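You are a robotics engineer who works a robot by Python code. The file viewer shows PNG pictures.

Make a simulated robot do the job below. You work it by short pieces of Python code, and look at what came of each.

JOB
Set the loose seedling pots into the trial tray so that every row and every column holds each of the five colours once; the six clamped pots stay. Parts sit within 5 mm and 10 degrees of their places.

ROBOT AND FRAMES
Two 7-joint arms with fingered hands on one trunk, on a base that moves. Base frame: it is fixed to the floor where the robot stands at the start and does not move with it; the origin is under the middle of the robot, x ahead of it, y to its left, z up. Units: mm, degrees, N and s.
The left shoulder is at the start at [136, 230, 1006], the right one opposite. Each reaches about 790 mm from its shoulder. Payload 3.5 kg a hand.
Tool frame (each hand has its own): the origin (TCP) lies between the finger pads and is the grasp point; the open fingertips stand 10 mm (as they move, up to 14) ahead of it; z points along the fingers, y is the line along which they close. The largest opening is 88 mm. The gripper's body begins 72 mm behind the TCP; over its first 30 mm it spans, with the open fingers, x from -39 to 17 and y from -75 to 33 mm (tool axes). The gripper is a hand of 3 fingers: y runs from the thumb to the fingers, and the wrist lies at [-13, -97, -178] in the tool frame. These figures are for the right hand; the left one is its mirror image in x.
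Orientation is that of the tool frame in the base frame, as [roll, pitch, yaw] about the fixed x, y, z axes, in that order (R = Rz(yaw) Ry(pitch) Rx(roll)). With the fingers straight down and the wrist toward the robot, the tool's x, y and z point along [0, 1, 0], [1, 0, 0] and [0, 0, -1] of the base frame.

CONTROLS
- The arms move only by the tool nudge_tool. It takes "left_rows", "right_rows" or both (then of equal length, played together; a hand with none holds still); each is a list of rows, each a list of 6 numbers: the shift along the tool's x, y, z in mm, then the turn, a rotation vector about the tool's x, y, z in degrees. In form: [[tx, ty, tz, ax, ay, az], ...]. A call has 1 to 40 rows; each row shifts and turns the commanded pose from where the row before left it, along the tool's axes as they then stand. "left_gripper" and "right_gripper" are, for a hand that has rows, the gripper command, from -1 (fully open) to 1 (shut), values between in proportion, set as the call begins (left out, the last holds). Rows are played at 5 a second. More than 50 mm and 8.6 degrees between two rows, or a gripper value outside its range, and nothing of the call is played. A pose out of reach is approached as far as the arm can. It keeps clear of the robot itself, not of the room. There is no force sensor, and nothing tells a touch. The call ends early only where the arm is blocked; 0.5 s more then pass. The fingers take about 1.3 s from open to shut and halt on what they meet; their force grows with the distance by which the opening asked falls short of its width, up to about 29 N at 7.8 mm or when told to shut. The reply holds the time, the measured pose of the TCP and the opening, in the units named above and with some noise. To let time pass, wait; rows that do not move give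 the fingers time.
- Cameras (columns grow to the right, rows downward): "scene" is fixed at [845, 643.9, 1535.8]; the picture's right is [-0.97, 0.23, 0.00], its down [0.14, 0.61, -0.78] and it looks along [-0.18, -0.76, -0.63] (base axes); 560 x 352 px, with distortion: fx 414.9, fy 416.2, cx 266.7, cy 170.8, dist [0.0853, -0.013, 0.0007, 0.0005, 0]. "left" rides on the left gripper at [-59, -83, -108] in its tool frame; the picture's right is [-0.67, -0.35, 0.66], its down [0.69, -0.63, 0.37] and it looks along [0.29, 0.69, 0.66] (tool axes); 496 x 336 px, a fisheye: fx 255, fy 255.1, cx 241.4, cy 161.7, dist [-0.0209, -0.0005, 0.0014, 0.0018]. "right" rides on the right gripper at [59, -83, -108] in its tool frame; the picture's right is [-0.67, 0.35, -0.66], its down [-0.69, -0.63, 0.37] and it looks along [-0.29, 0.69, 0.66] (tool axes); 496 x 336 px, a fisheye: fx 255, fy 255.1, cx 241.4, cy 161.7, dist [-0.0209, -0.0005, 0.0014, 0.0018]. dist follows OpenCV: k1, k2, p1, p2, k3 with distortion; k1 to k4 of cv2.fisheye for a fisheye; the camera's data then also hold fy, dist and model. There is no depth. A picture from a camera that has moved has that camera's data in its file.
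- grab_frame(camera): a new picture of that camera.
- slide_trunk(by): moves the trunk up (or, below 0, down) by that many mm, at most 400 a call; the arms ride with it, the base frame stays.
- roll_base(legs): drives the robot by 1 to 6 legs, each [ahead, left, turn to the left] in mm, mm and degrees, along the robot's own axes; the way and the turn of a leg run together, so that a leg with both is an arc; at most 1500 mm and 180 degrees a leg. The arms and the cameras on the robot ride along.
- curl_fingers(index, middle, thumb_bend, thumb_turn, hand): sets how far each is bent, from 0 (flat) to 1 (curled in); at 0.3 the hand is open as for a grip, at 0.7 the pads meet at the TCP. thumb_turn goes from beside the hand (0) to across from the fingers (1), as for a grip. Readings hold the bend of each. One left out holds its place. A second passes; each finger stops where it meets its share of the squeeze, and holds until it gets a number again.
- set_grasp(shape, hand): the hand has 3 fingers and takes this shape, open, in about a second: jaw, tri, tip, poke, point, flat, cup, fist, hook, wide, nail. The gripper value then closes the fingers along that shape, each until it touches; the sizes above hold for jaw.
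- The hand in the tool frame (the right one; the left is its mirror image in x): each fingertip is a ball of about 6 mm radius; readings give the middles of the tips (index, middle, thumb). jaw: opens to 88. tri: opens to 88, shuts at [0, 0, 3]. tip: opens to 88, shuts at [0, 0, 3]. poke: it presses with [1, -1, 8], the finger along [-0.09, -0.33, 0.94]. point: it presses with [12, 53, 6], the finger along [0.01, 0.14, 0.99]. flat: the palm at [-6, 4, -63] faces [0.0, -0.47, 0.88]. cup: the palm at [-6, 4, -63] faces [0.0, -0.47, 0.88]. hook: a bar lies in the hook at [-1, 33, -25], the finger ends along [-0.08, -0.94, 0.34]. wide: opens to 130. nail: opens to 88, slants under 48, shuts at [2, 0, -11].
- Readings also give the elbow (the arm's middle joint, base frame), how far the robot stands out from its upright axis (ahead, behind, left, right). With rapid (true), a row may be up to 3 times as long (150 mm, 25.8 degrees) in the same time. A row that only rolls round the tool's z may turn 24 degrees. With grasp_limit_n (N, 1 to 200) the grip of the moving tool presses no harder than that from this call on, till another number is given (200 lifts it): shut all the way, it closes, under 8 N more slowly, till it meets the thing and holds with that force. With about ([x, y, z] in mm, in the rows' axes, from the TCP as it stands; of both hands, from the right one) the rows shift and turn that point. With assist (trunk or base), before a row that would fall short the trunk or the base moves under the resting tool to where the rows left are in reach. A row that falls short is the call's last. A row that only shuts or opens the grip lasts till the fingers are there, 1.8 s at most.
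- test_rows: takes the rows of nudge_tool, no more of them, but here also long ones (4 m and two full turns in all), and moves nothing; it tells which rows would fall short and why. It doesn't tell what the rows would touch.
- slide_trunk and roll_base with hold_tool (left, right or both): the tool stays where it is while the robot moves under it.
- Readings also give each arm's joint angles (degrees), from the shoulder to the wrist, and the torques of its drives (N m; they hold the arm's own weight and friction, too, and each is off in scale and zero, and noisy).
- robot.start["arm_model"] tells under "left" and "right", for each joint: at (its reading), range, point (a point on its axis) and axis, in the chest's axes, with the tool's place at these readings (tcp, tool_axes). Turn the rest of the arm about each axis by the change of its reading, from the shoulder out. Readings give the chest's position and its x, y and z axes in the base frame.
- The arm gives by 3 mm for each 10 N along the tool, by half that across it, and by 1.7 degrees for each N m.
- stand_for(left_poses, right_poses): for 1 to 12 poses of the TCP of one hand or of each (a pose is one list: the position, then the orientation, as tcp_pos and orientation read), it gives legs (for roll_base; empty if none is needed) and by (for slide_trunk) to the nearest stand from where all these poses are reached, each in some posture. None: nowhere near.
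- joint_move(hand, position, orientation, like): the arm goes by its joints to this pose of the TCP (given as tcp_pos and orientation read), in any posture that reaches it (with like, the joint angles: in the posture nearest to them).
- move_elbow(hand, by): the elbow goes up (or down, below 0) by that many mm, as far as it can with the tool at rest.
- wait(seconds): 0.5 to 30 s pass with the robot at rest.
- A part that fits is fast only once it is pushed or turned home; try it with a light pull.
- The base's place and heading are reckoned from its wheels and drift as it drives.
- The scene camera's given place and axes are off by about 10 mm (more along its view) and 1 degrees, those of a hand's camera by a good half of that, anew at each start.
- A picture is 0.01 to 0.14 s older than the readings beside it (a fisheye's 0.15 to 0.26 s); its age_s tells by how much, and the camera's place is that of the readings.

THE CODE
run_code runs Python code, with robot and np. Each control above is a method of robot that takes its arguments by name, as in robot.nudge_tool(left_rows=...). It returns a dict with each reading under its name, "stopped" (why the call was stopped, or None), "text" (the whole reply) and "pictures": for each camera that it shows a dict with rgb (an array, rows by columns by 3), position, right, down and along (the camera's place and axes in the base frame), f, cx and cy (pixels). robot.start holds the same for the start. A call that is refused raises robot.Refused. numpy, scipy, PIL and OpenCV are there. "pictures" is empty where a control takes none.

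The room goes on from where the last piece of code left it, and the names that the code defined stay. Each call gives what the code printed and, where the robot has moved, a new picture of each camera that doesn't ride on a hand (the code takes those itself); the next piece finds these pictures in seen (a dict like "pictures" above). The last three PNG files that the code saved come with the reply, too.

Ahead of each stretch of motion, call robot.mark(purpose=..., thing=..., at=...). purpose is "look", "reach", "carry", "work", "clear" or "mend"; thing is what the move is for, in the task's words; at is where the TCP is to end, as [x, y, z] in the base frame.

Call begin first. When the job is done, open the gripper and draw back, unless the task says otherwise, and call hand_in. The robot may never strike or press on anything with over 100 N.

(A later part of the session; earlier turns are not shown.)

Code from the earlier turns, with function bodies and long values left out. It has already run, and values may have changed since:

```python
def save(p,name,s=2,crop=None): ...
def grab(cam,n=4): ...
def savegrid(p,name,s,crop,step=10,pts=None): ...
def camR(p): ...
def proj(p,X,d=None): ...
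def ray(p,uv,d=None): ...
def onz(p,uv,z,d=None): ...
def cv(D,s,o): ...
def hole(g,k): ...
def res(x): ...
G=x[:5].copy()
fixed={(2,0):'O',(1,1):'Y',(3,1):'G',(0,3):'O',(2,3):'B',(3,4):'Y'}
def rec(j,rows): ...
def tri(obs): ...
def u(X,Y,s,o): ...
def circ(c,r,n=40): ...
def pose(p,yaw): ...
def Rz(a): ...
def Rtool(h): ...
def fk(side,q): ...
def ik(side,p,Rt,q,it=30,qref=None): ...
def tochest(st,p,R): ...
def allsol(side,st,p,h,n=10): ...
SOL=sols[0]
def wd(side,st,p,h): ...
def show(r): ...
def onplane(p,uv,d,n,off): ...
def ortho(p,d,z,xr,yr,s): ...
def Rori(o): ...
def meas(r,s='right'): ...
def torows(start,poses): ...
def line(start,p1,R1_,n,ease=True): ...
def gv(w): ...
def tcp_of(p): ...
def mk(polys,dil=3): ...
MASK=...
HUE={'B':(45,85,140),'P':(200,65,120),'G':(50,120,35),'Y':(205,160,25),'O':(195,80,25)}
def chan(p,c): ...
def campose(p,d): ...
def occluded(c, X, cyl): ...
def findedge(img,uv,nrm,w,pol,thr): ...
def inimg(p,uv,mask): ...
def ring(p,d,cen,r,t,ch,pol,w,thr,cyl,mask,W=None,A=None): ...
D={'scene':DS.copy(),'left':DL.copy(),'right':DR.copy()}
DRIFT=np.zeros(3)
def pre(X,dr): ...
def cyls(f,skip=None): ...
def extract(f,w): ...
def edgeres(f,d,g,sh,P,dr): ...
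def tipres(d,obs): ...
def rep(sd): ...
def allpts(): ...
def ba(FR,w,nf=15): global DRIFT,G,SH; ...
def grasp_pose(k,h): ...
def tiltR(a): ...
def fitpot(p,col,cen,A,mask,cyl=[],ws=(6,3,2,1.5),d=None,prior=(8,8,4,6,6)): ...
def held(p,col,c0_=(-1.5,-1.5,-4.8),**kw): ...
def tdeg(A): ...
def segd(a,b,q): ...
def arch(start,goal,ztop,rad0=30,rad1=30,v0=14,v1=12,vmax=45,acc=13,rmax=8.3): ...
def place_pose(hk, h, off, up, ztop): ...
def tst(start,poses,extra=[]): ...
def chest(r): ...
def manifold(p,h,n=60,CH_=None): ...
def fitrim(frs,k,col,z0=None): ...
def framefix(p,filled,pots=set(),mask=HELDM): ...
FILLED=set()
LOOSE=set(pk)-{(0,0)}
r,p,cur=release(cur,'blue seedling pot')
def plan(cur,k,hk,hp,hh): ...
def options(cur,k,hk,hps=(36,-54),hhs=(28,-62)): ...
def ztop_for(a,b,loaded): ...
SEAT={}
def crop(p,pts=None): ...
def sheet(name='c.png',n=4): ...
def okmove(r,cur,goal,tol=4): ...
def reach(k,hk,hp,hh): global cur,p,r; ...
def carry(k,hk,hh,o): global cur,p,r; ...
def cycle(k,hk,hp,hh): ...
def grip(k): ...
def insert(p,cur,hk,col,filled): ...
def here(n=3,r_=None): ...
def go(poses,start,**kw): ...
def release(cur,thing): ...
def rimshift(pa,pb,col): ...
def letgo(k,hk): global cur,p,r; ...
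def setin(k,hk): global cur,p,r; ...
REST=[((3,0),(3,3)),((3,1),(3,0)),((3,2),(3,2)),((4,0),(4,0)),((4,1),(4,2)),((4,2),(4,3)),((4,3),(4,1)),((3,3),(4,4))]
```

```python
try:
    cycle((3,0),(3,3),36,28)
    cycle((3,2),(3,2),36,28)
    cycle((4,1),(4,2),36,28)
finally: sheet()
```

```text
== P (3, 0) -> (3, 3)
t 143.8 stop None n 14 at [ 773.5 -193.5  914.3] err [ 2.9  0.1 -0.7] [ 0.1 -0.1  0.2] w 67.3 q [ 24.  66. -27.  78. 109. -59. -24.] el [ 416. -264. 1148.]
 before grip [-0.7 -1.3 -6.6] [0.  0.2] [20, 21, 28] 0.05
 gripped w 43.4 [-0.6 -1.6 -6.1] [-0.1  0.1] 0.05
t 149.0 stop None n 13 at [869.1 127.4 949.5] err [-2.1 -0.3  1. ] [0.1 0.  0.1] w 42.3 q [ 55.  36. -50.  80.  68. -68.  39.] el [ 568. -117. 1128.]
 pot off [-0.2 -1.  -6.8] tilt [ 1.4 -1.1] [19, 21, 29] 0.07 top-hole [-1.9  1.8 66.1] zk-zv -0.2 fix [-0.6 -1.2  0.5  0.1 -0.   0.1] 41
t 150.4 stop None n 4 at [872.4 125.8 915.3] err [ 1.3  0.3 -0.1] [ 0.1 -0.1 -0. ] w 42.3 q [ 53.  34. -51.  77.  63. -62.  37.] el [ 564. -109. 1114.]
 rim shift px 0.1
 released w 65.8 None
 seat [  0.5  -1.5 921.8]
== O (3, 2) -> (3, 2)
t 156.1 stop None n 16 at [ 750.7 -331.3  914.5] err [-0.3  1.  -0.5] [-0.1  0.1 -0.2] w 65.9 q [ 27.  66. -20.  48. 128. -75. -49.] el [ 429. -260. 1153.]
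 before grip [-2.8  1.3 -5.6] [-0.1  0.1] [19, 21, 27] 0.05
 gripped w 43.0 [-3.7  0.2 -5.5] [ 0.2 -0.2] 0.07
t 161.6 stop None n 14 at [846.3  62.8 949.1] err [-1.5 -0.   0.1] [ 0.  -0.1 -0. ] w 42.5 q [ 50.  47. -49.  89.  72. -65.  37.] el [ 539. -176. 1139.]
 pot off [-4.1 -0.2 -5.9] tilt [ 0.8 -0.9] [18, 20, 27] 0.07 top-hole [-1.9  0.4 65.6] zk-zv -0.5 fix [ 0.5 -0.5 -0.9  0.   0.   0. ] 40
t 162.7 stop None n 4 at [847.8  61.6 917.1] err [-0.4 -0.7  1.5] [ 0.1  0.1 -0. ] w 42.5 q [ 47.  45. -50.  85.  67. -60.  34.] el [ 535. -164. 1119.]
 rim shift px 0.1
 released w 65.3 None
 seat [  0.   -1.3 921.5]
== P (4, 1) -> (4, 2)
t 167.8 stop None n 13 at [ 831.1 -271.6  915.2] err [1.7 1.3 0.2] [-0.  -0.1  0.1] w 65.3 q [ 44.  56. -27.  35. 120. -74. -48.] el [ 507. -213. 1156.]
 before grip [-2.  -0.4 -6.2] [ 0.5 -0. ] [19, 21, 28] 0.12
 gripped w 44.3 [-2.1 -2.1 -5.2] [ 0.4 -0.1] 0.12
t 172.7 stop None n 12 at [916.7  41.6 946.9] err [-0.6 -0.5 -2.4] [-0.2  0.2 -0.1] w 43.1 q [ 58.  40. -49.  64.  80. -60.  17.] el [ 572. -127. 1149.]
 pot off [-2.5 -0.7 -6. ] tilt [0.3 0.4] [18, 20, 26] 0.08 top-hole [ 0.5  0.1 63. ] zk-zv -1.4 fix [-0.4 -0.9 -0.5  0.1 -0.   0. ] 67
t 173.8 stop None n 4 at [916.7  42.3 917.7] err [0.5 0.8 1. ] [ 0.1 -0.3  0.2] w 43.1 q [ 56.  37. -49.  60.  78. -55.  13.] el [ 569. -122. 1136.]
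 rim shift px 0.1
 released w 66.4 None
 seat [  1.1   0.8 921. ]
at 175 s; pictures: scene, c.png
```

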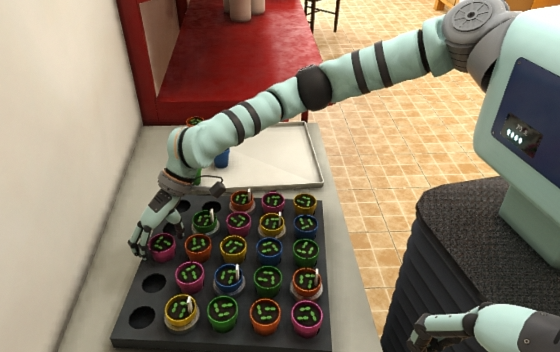

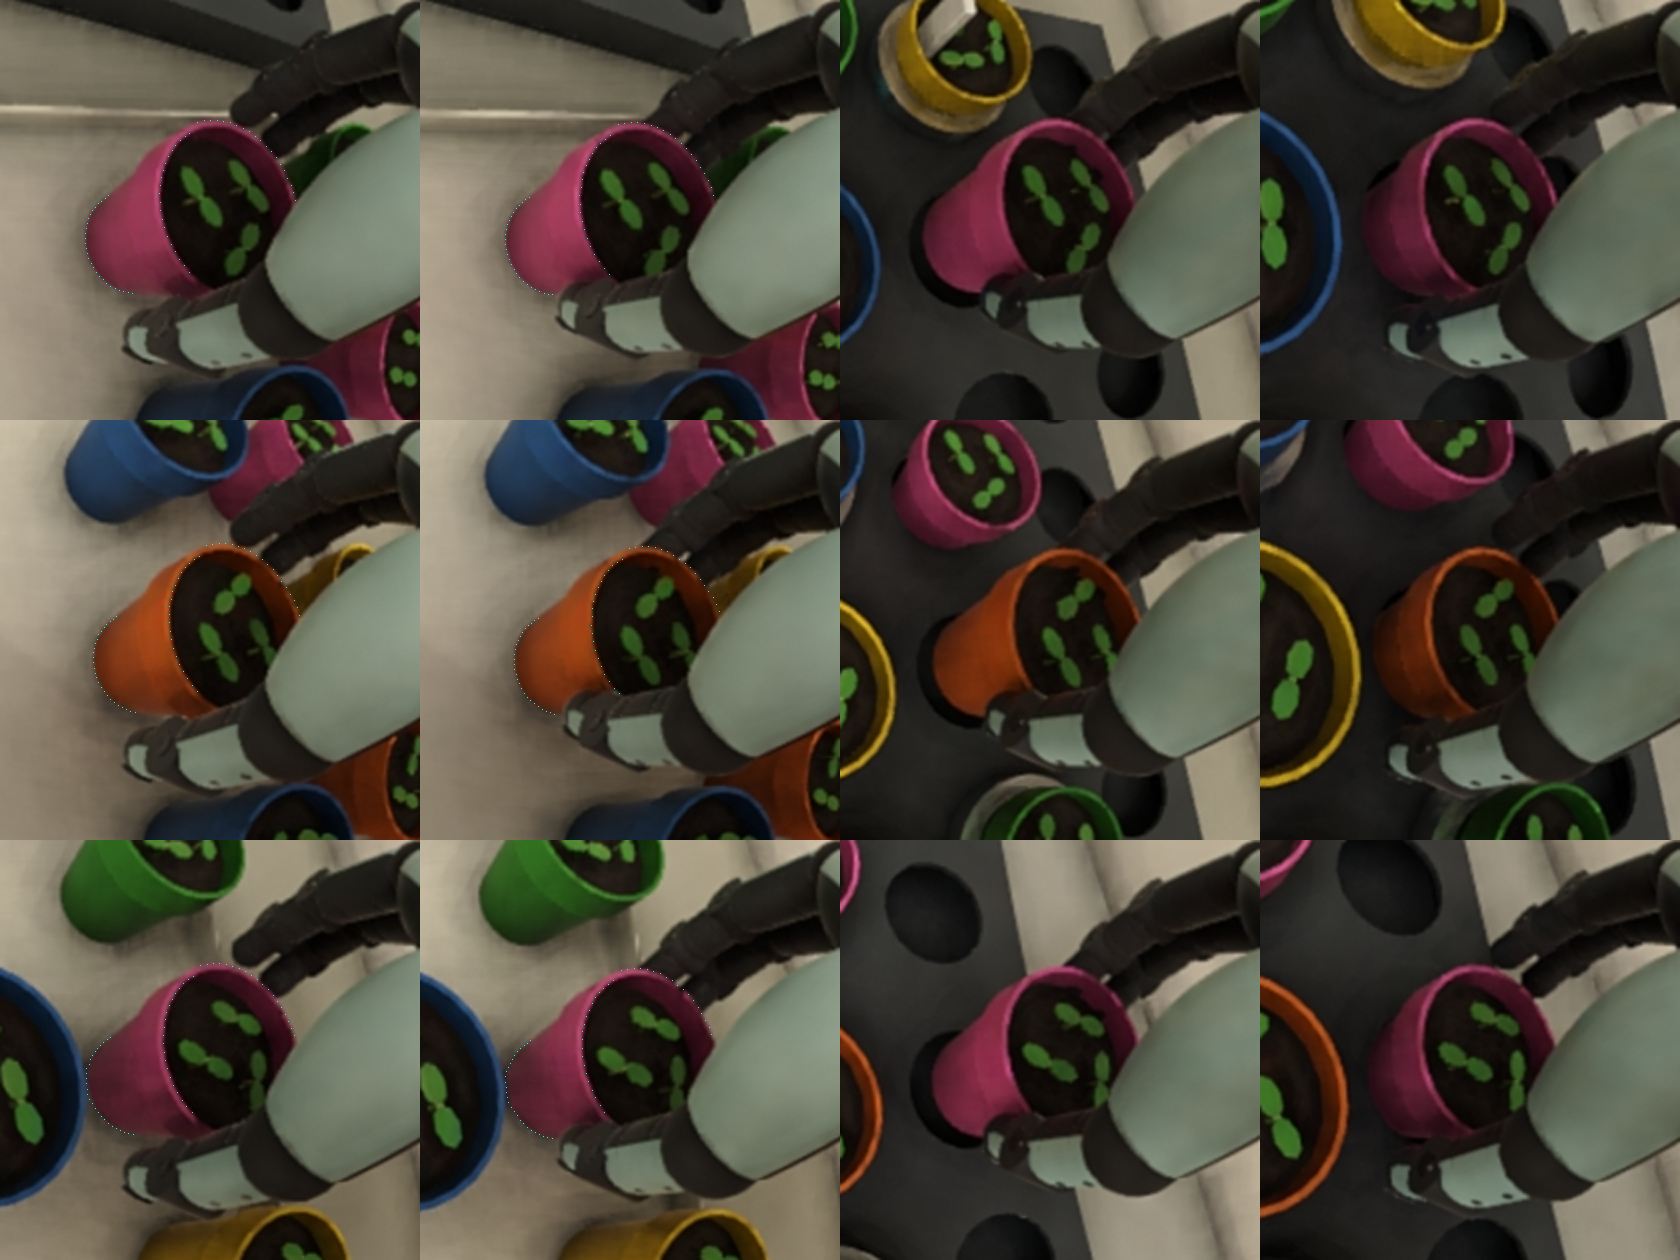

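```python
try:
    cycle((3,1),(3,0),36,28)
    cycle((4,0),(4,0),36,28)
finally: sheet()
options(cur,(4,3),(4,1),hps=(-54,-35)); options(cur,(4,2),(4,3),hps=(-54,-30,0),hhs=(28,)); options(cur,(3,3),(4,4),hps=(-54,-30,0),hhs=(28,15))
```

```text
== B (3, 1) -> (3, 0)
t 178.8 stop None n 13 at [ 760.3 -262.4  914.9] err [-0.   0.1 -0.1] [ 0.1  0.1 -0.4] w 66.5 q [ 23.  69. -26.  67. 122. -63. -38.] el [ 412. -268. 1155.]
 before grip [-2.   0.9 -4.5] [0.3 0.2] [19, 22, 26] 0.07
 gripped w 44.0 [-3.  -1.  -4.8] [0.2 0.1] 0.08
t 182.7 stop None n 9 at [808.3 -70.3 949.9] err [-0.3  0.6  0.2] [-0.2 -0.2  0.2] w 42.2 q [ 38.  65. -42.  93.  84. -56.  17.] el [ 465. -249. 1164.]
 pot off [-2.9 -0.8 -5.6] tilt [ 0.8 -0.1] [18, 20, 23] 0.09 top-hole [-1.3  1.8 65. ] zk-zv 1.3 fix [-1.1  0.6 -0.5  0.  -0.1 -0. ] 47
t 184.1 stop None n 4 at [808.8 -71.6 916.4] err [-1.   0.5  0.6] [-0.   0.2  0. ] w 42.2 q [ 36.  62. -43.  90.  81. -52.  14.] el [ 465. -239. 1143.]
 rim shift px 0.2
 released w 66.5 None
 seat [  0.5  -0.7 922.2]
== G (4, 0) -> (4, 0)
t 187.3 stop None n 8 at [ 840.8 -204.2  914.9] err [ 1.4 -0.5 -0.2] [ 0.2 -0.1 -0. ] w 66.6 q [ 40.  57. -33.  54. 114. -64. -34.] el [ 490. -222. 1147.]
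 before grip [-1.3  0.2 -3.4] [-0.1  0.3] [19, 21, 28] 0.07
 gripped w 42.3 [-1.4 -0.3 -5.1] [0.  0.1] 0.08
t 191.0 stop None n 7 at [875.3 -92.9 948.2] err [-0.3 -0.1 -1.3] [-0.1 -0.2  0. ] w 41.5 q [ 47.  56. -42.  71.  93. -58.   2.] el [ 514. -210. 1154.]
 pot off [-1.3 -1.2 -5.7] tilt [0.4 0.7] [18, 20, 27] 0.07 top-hole [-1.7  0.6 65.5] zk-zv -1.5 fix [ 0.  -1.  -1.2  0.1 -0.   0. ] 52
t 192.2 stop None n 4 at [876.4 -93.2 916.9] err [-0.6  0.3  1.3] [0.  0.2 0.1] w 41.6 q [ 45.  52. -42.  66.  92. -55.  -3.] el [ 516. -200. 1140.]
 rim shift px 0.0
 released w 69.0 None
 seat [ -0.3   0.1 922.1]
(4, 3) (4, 1) -54 28 14 14 ok
(4, 3) (4, 1) -54 -62 14 13 ok
(4, 3) (4, 1) -35 28 12 13 ok
(4, 3) (4, 1) -35 -62 12 13 ok
(4, 2) (4, 3) -54 28 14 15 ok
(4, 2) (4, 3) -30 28 11 15 ok
(4, 2) (4, 3) 0 28 10 15 ok
(3, 3) (4, 4) -54 28 14 18 ok
(3, 3) (4, 4) -54 15 14 18 ok
(3, 3) (4, 4) -30 28 12 18 ok
(3, 3) (4, 4) -30 15 12 18 ok
(3, 3) (4, 4) 0 28 12 18 ok
(3, 3) (4, 4) 0 15 12 18 ok
at 193 s; pictures: scene, c.png
```

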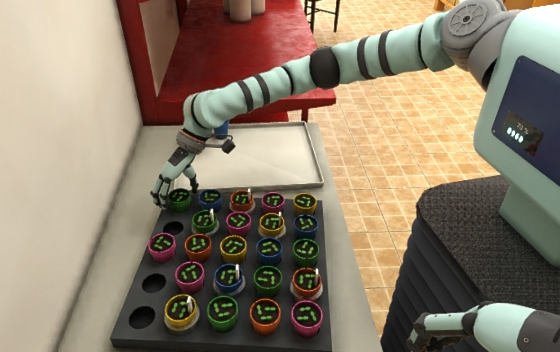

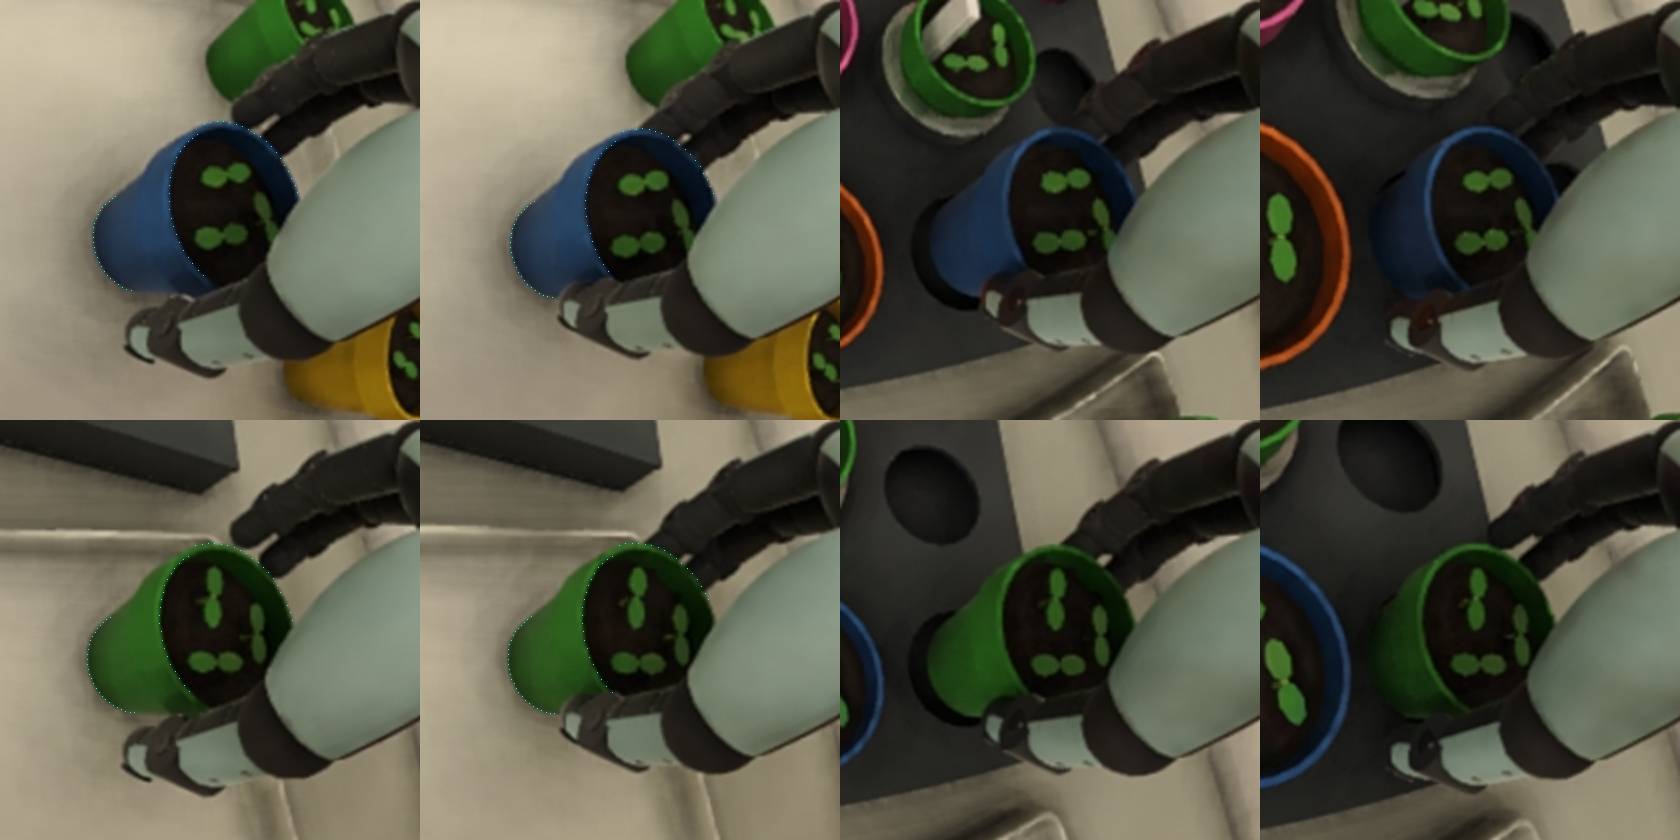

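```python
try:
    cycle((4,2),(4,3),-10,28)
    cycle((4,3),(4,1),-48,28)
finally: sheet()
options(cur,(3,3),(4,4),hps=(-10,),hhs=(28,15))
```

```text
== Y (4, 2) -> (4, 3)
t 195.9 stop None n 10 at [ 820.5 -342.4  912.6] err [-0.3 -0.6 -2.5] [ 0.2  0.  -0. ] w 68.8 q [ 36.  67. -38.  54.  92. -46.   9.] el [ 456. -255. 1166.]
 before grip [-0.5  0.5 -5.9] [0.1 0.3] [20, 22, 27] 0.09
 gripped w 47.7 [-0.8 -1.5 -6.8] [0.1 0.2] 0.1
t 201.5 stop None n 15 at [938.9 106.6 949.7] err [ 1.1 -0.9  2. ] [-0.2 -0.1 -0. ] w 42.0 q [ 64.  30. -51.  54.  77. -59.  19.] el [ 600.  -74. 1156.]
 pot off [-1.6 -2.8 -7.5] tilt [ 1.9 -3.7] [18, 21, 30] 0.07 top-hole [-0.3 -0.9 67. ] zk-zv 0.7 fix [-0.7 -1.2 -0.2  0.  -0.   0. ] 33
t 202.9 stop None n 4 at [940.2 107.7 914.9] err [0.8 0.6 0.8] [0.3 0.  0. ] w 41.6 q [ 62.  27. -53.  50.  71. -54.  18.] el [ 596.  -59. 1143.]
 rim shift px 0.7
 released w 66.2 None
 seat [ -0.   -0.  921.6]
== O (4, 3) -> (4, 1)
t 208.5 stop None n 17 at [ 811.7 -411.8  914.1] err [-0.3  0.3 -0.9] [-0.1 -0.2 -0. ] w 66.5 q [ 42.  64. -42.  44.  69. -53.  59.] el [ 479. -245. 1172.]
 before grip [ 0.6 -1.1 -5.9] [-0.   0.2] [20, 22, 28] 0.12
 gripped w 45.0 [-1.1 -0.8 -5.8] [-0.   0.1] 0.1
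t 213.7 stop None n 14 at [896.7 -26.8 949. ] err [ 0.3 -0.6  0.3] [-0.1  0.2 -0.3] w 42.9 q [ 53.  49. -47.  69.  86. -59.  11.] el [ 545. -178. 1153.]
 pot off [-0.5 -0.2 -6.1] tilt [1.  0.1] [19, 22, 28] 0.1 top-hole [-0.3  0.  65.5] zk-zv 0.0 fix [-0.7  0.9 -0.6 -0.  -0.  -0. ] 23
t 214.9 stop None n 4 at [896.4 -26.9 916.2] err [-0.7 -0.1  0.9] [-0.1  0.1  0.4] w 42.9 q [ 50.  46. -47.  66.  84. -54.   6.] el [ 544. -170. 1136.]
 rim shift px 0.1
 released w 66.8 None
 seat [  0.9   1.4 921.8]
(3, 3) (4, 4) -10 28 14 18 ok
(3, 3) (4, 4) -10 15 14 18 ok
at 216 s; pictures: scene, c.png
```

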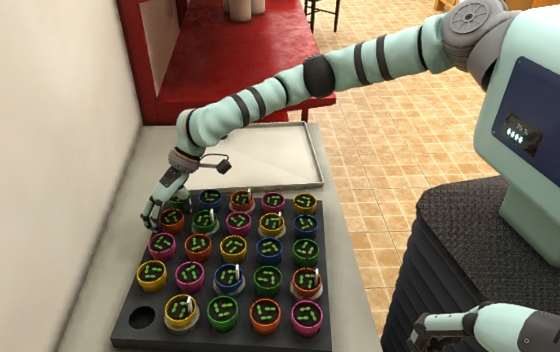

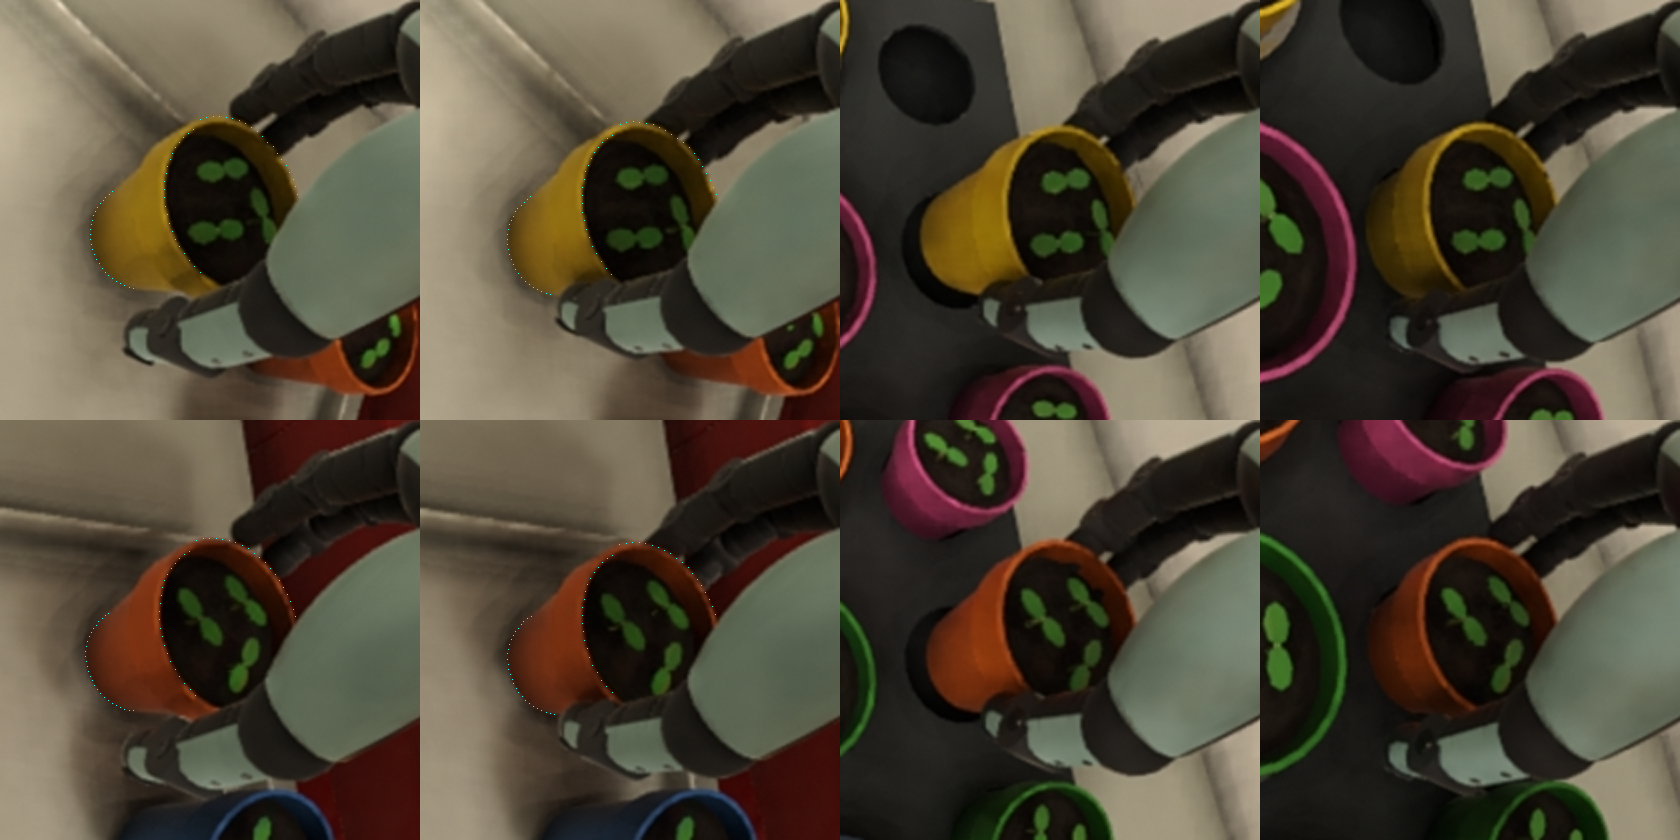

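```python
try:
    cycle((3,3),(4,4),-10,25)
finally: sheet()
```

```text
== B (3, 3) -> (4, 4)
t 220.1 stop None n 14 at [ 740.7 -402.6  912.2] err [-0.5 -1.1 -2.8] [ 0.6 -0.  -0.3] w 65.5 q [ 21.  77. -32.  59. 107. -41.  -4.] el [ 396. -284. 1186.]
 before grip [ 0.4  1.1 -7. ] [ 0.2 -0.2] [20, 23, 27] 0.09
 gripped w 45.9 [-0.8 -1.7 -7.4] [ 0.1 -0.1] 0.09
t 226.2 stop None n 18 at [958.7 175.3 946.1] err [ 0.4  1.  -1. ] [-0.3 -0.3  0.3] w 41.9 q [ 71.  16. -51.  37.  72. -56.  20.] el [ 612.    6. 1167.]
 pot off [-1.2 -1.6 -8. ] tilt [0.4 1.6] [19, 21, 20] 0.12 top-hole [ 0.8  1.  64. ] zk-zv 1.0 fix [0. 0. 0. 0. 0. 0.] 9
t 227.3 stop None n 4 at [956.8 174.2 914.7] err [-1.1 -0.3  1.5] [-0.3  0.1 -0. ] w 41.8 q [ 69.  13. -50.  30.  72. -50.  14.] el [ 606.   16. 1153.]
 rim shift px 0.6
 released w 67.4 None
 seat [ -1.   -0.9 922.1]
at 229 s; pictures: scene, c.png
```

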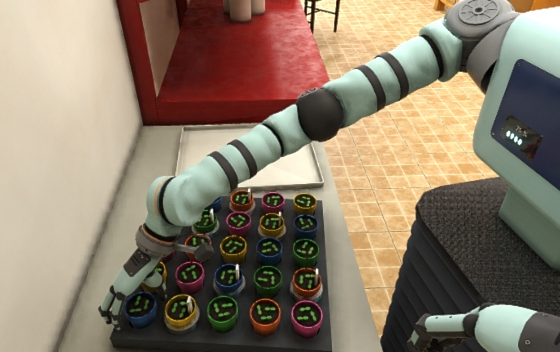

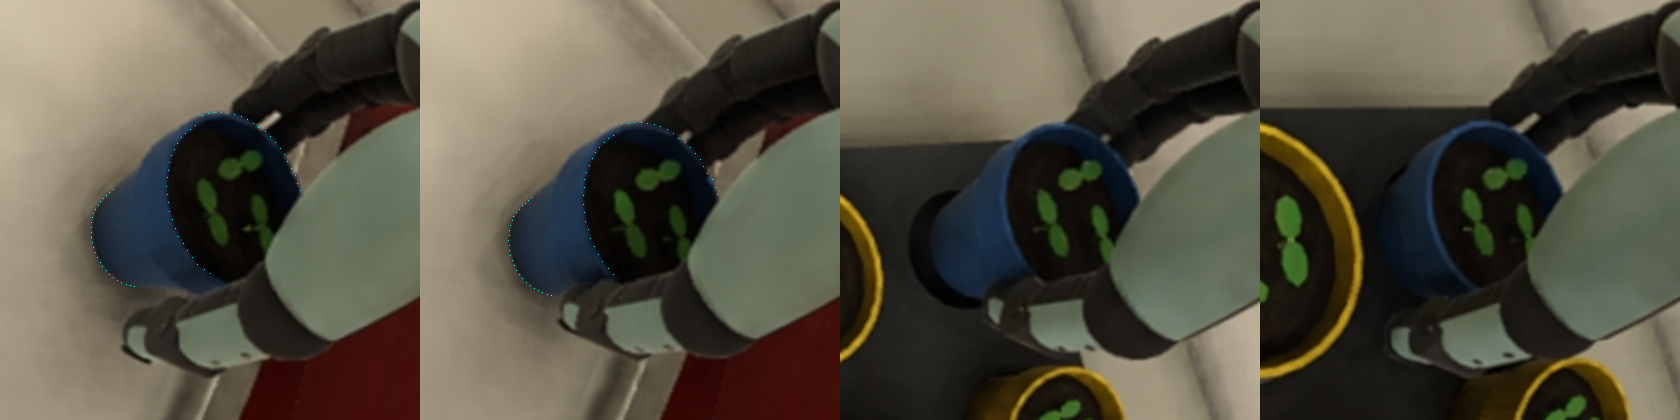

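```python
goal=(np.array([640.,-170,1120]),Rtool(25))
path=[(cur[0]+[0,0,20],cur[1]),(cur[0]+[0,0,52],cur[1]),(cur[0]+[-8,-8,90],cur[1])]
path+=line(path[-1],goal[0],goal[1],13,ease=False)
a=path[-2][0]; path[-1:]=[((a*.4+goal[0]*.6),goal[1]),goal]
print(tst(cur,path))
robot.mark(purpose='clear',thing='trial tray',at=[640,-170,1120])
r,p,cur=go(path,cur,right_gripper=-1)
Sf=grab('scene',6); Lf=grab('left',6); Rf=grab('right',6)
ALL={(i,j) for i in range(5) for j in range(5)}-set(fixed)
FF=[dict(p=Sf,cam='scene',pre=1,mask=None),dict(p=Lf,cam='left',pre=0,mask=MASK['left',88]),dict(p=Rf,cam='right',pre=0,mask=MASK['right',88])]
for f in FF: f.update(e=np.zeros(6),pots=set(),filled=ALL)
res_={}
for j in range(5):
    row=[]
    for i in range(5):
        s=fitrim(FF,(i,j),SOL[j][i]); res_[i,j]=s
        cen=np.r_[hole(G,(i,j))[:2],0]+s; uv=proj(Sf,pre(circ(cen,24,24),DRIFT),D['scene'])
        c=np.median([Sf['rgb'][int(round(v)),int(round(u_))] for u_,v in uv],0).astype(float); c-=c.mean()
        seen_c=max(HUE,key=lambda k:(np.array(HUE[k])-np.mean(HUE[k]))@c/np.linalg.norm(np.array(HUE[k])-np.mean(HUE[k])))
        row.append('%s%s%s(%.1f,%.1f,%.1f)'%(SOL[j][i],seen_c,'*' if (i,j) in fixed else ' ',*s))
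    print(' '.join(row))
savegrid(Sf,'s.png',5,(100,110,350,352),0); savegrid(Rf,'r.png',4,(30,0,330,240),0); savegrid(Lf,'l.png',6,(210,0,380,160),0)
```

```text
ok
t 232.7 stop None n 17 at [ 638.  -170.1 1117.9] err [-2.  -0.1 -2.1] [ 0.6  0.1 -0.2] w 82.6 q [ 33. 127. -49. 124. 140. -31. -18.] el [ 297. -256. 1421.]
YY (0.6,-1.0,922.2) PP (0.7,0.6,922.2) OO*(-1.2,-0.4,921.7) BB (-0.0,-0.9,920.9) GG (-0.6,-0.2,921.3)
BB (-0.5,-1.2,922.1) YY*(-0.7,-0.2,922.1) PP (-1.7,-1.1,921.9) GG*(-0.7,0.1,922.1) OO (-0.8,-1.3,921.5)
GG (0.1,-2.4,921.9) BB (0.4,-1.7,922.1) YY (0.2,-1.9,921.9) OO (-0.7,-2.5,921.4) PP (0.3,-0.7,921.1)
OO*(-0.4,-0.4,921.9) GG (-1.0,-0.9,921.6) BB*(-0.5,-0.4,921.9) PP (0.3,-2.4,921.6) YY (0.0,-1.2,921.3)
PP (1.3,-0.4,924.5) OO (-0.6,-0.6,921.7) GG (-0.0,-3.0,920.3) YY*(-0.1,-0.3,921.9) BB (-1.7,-2.9,920.2)
at 233 s; pictures: scene, s.png, r.png, l.png
```

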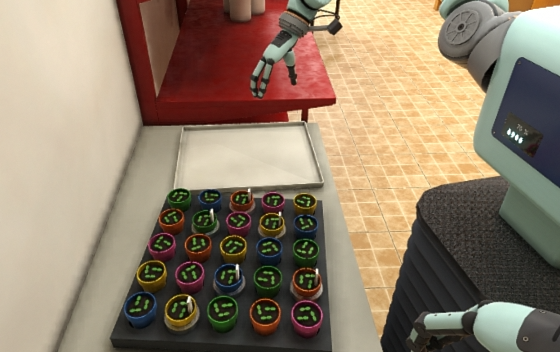

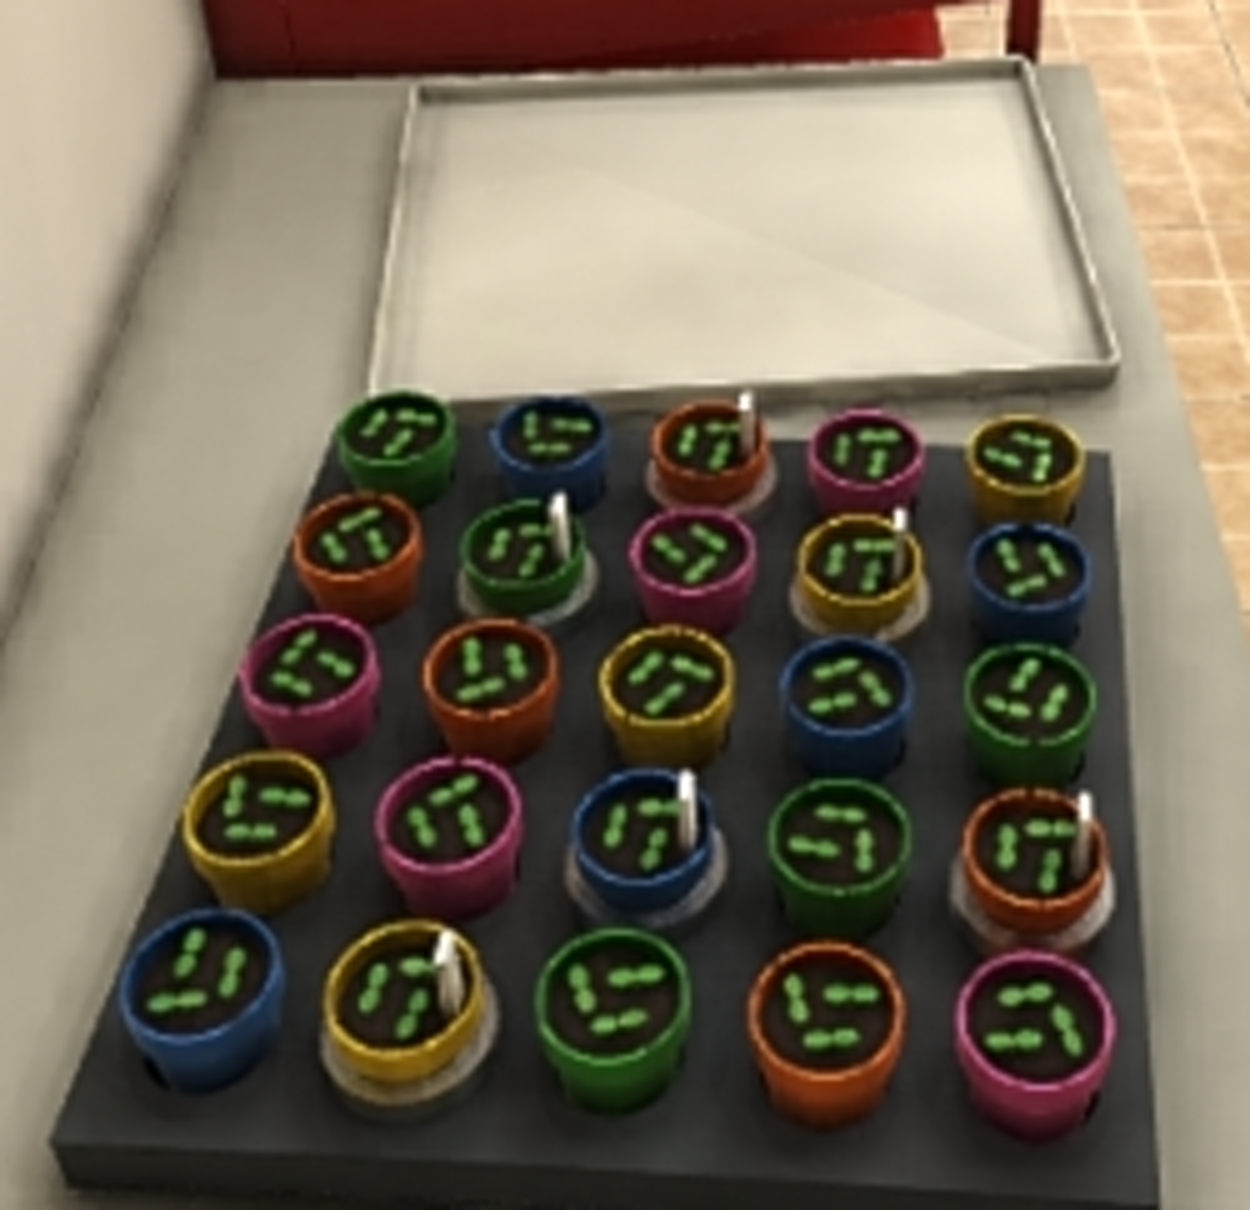

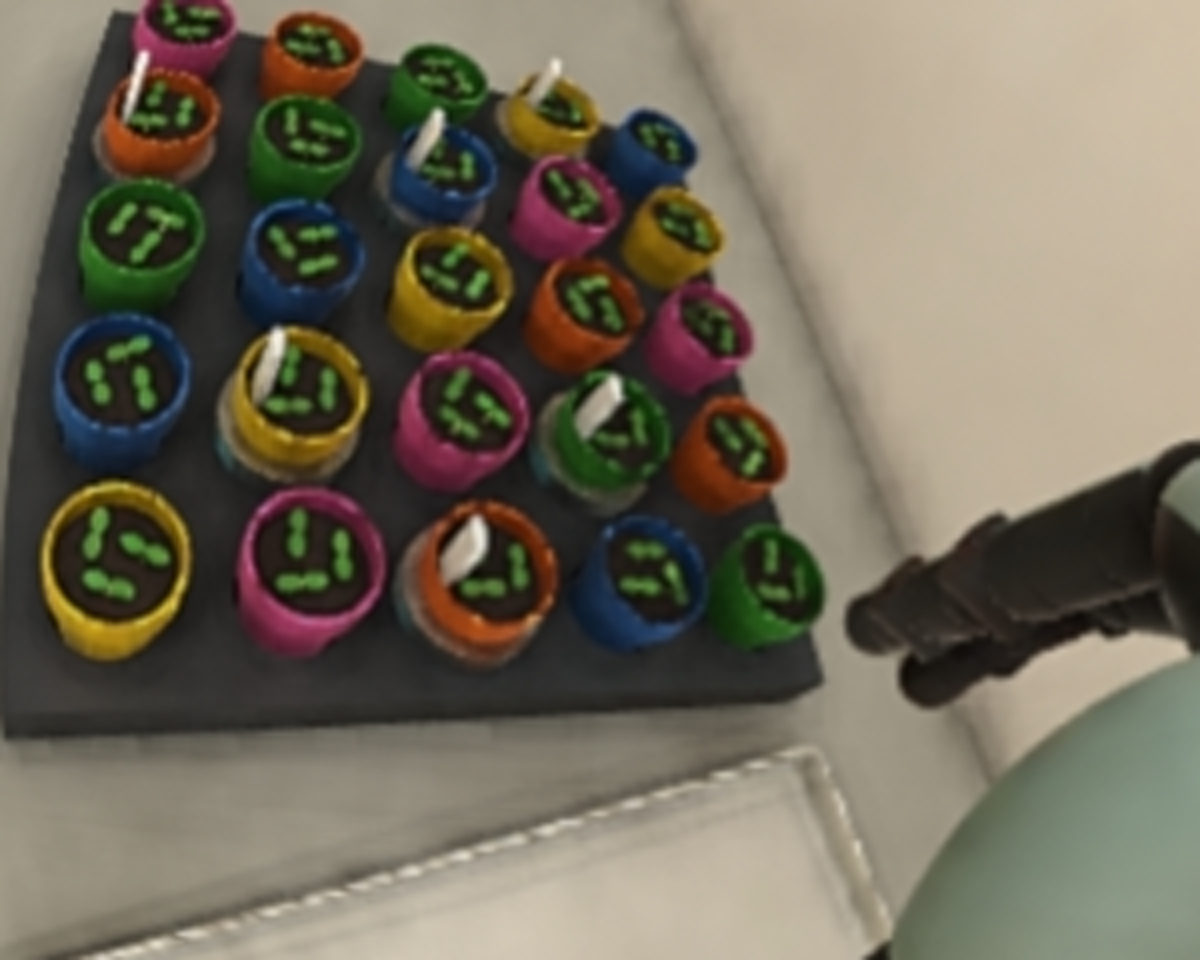

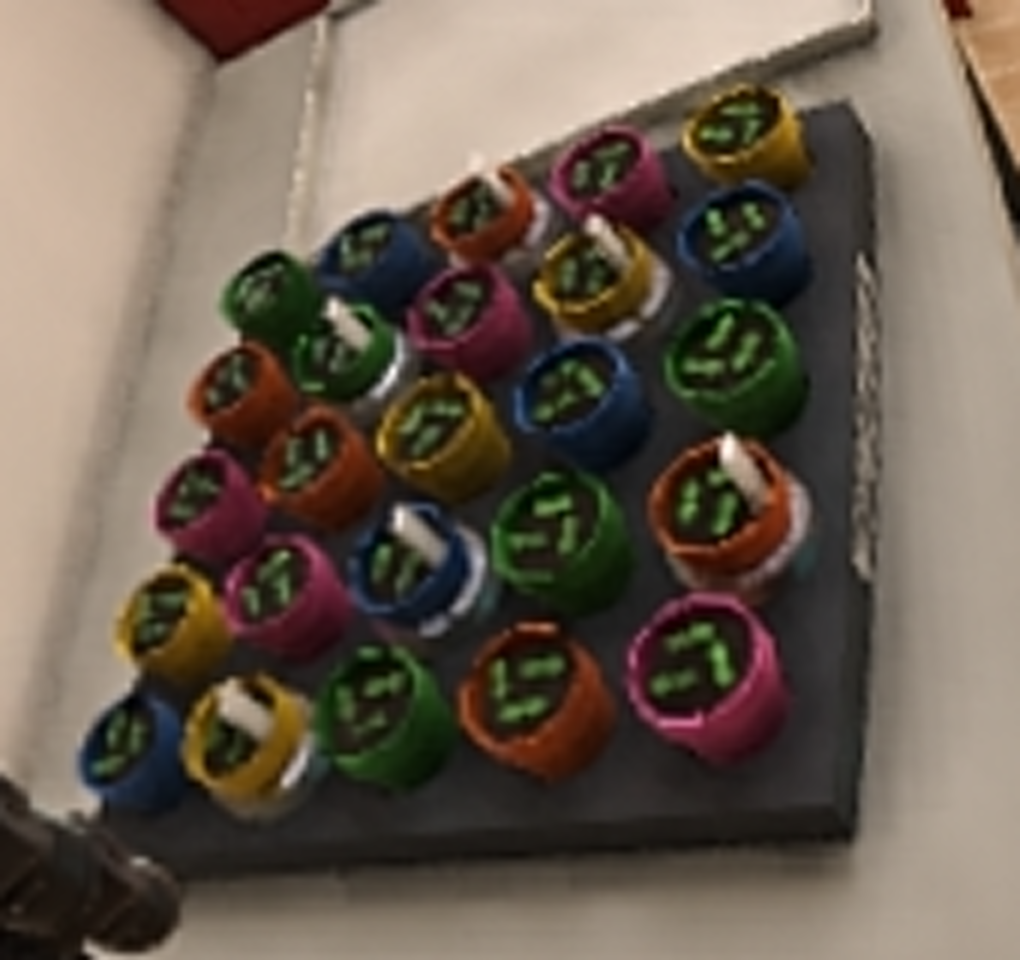

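```python
pts=np.vstack([circ([*hole(G,(i,j))[:2],922],24,36) for i in range(5) for j in range(5)])
savegrid(Sf,'s.png',6,(115,250,335,345),0,proj(Sf,pre(pts,DRIFT),D['scene']))
print(all(len(set(row))==5 for row in SOL),all(len({row[i] for row in SOL})==5 for i in range(5)),len(FILLED),LOOSE)
print({k:v.round(1).tolist() for k,v in SEAT.items()})
```

```text
True True 19 set()
{(1, 0): [1.2, 0.7, 922.3], (0, 4): [-0.6, -0.9, 922.7], (0, 2): [0.6, -1.7, 921.7], (0, 0): [0.9, -0.9, 922.3], (0, 1): [-0.5, -1.4, 922.6], (1, 4): [-0.4, -0.2, 921.4], (2, 2): [0.2, -1.1, 922.1], (2, 1): [-1.5, -0.7, 922.1], (1, 3): [-0.5, -0.3, 921.8], (2, 4): [-0.0, -1.0, 921.7], (3, 3): [0.5, -1.5, 921.8], (3, 2): [0.0, -1.3, 921.5], (4, 2): [1.1, 0.8, 921.0], (3, 0): [0.5, -0.7, 922.2], (4, 0): [-0.3, 0.1, 922.1], (4, 3): [-0.0, -0.0, 921.6], (4, 1): [0.9, 1.4, 921.8], (4, 4): [-1.0, -0.9, 922.1]}
at 233 s; pictures: s.png
```

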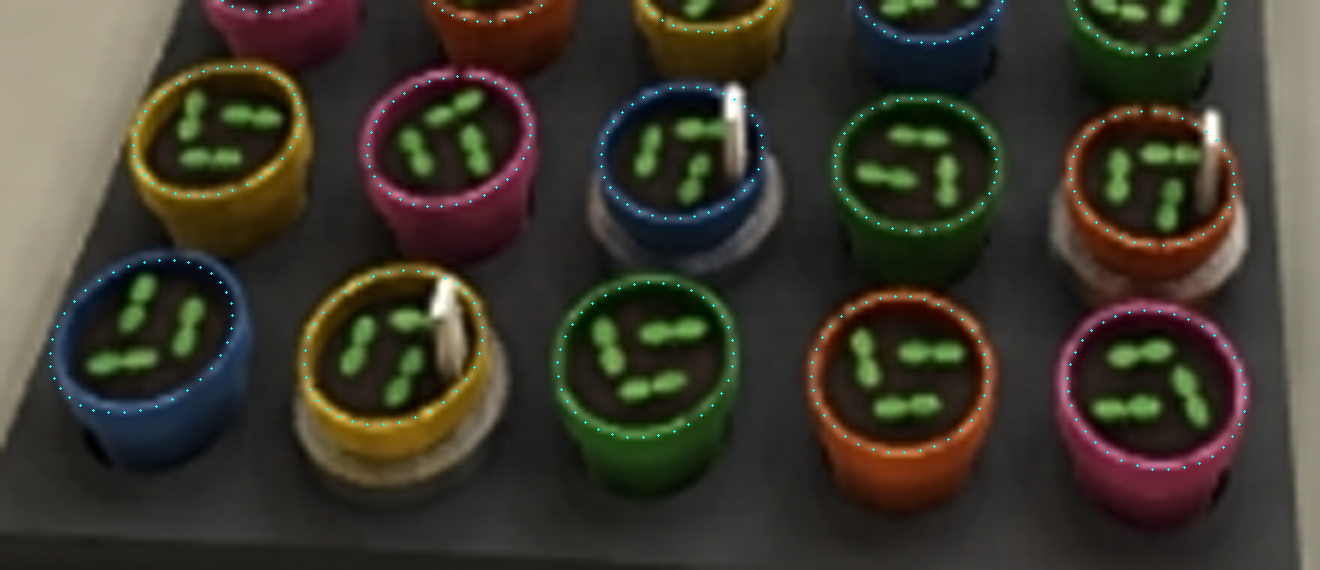

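Request:
hand_in()

```text
Handed in.
```

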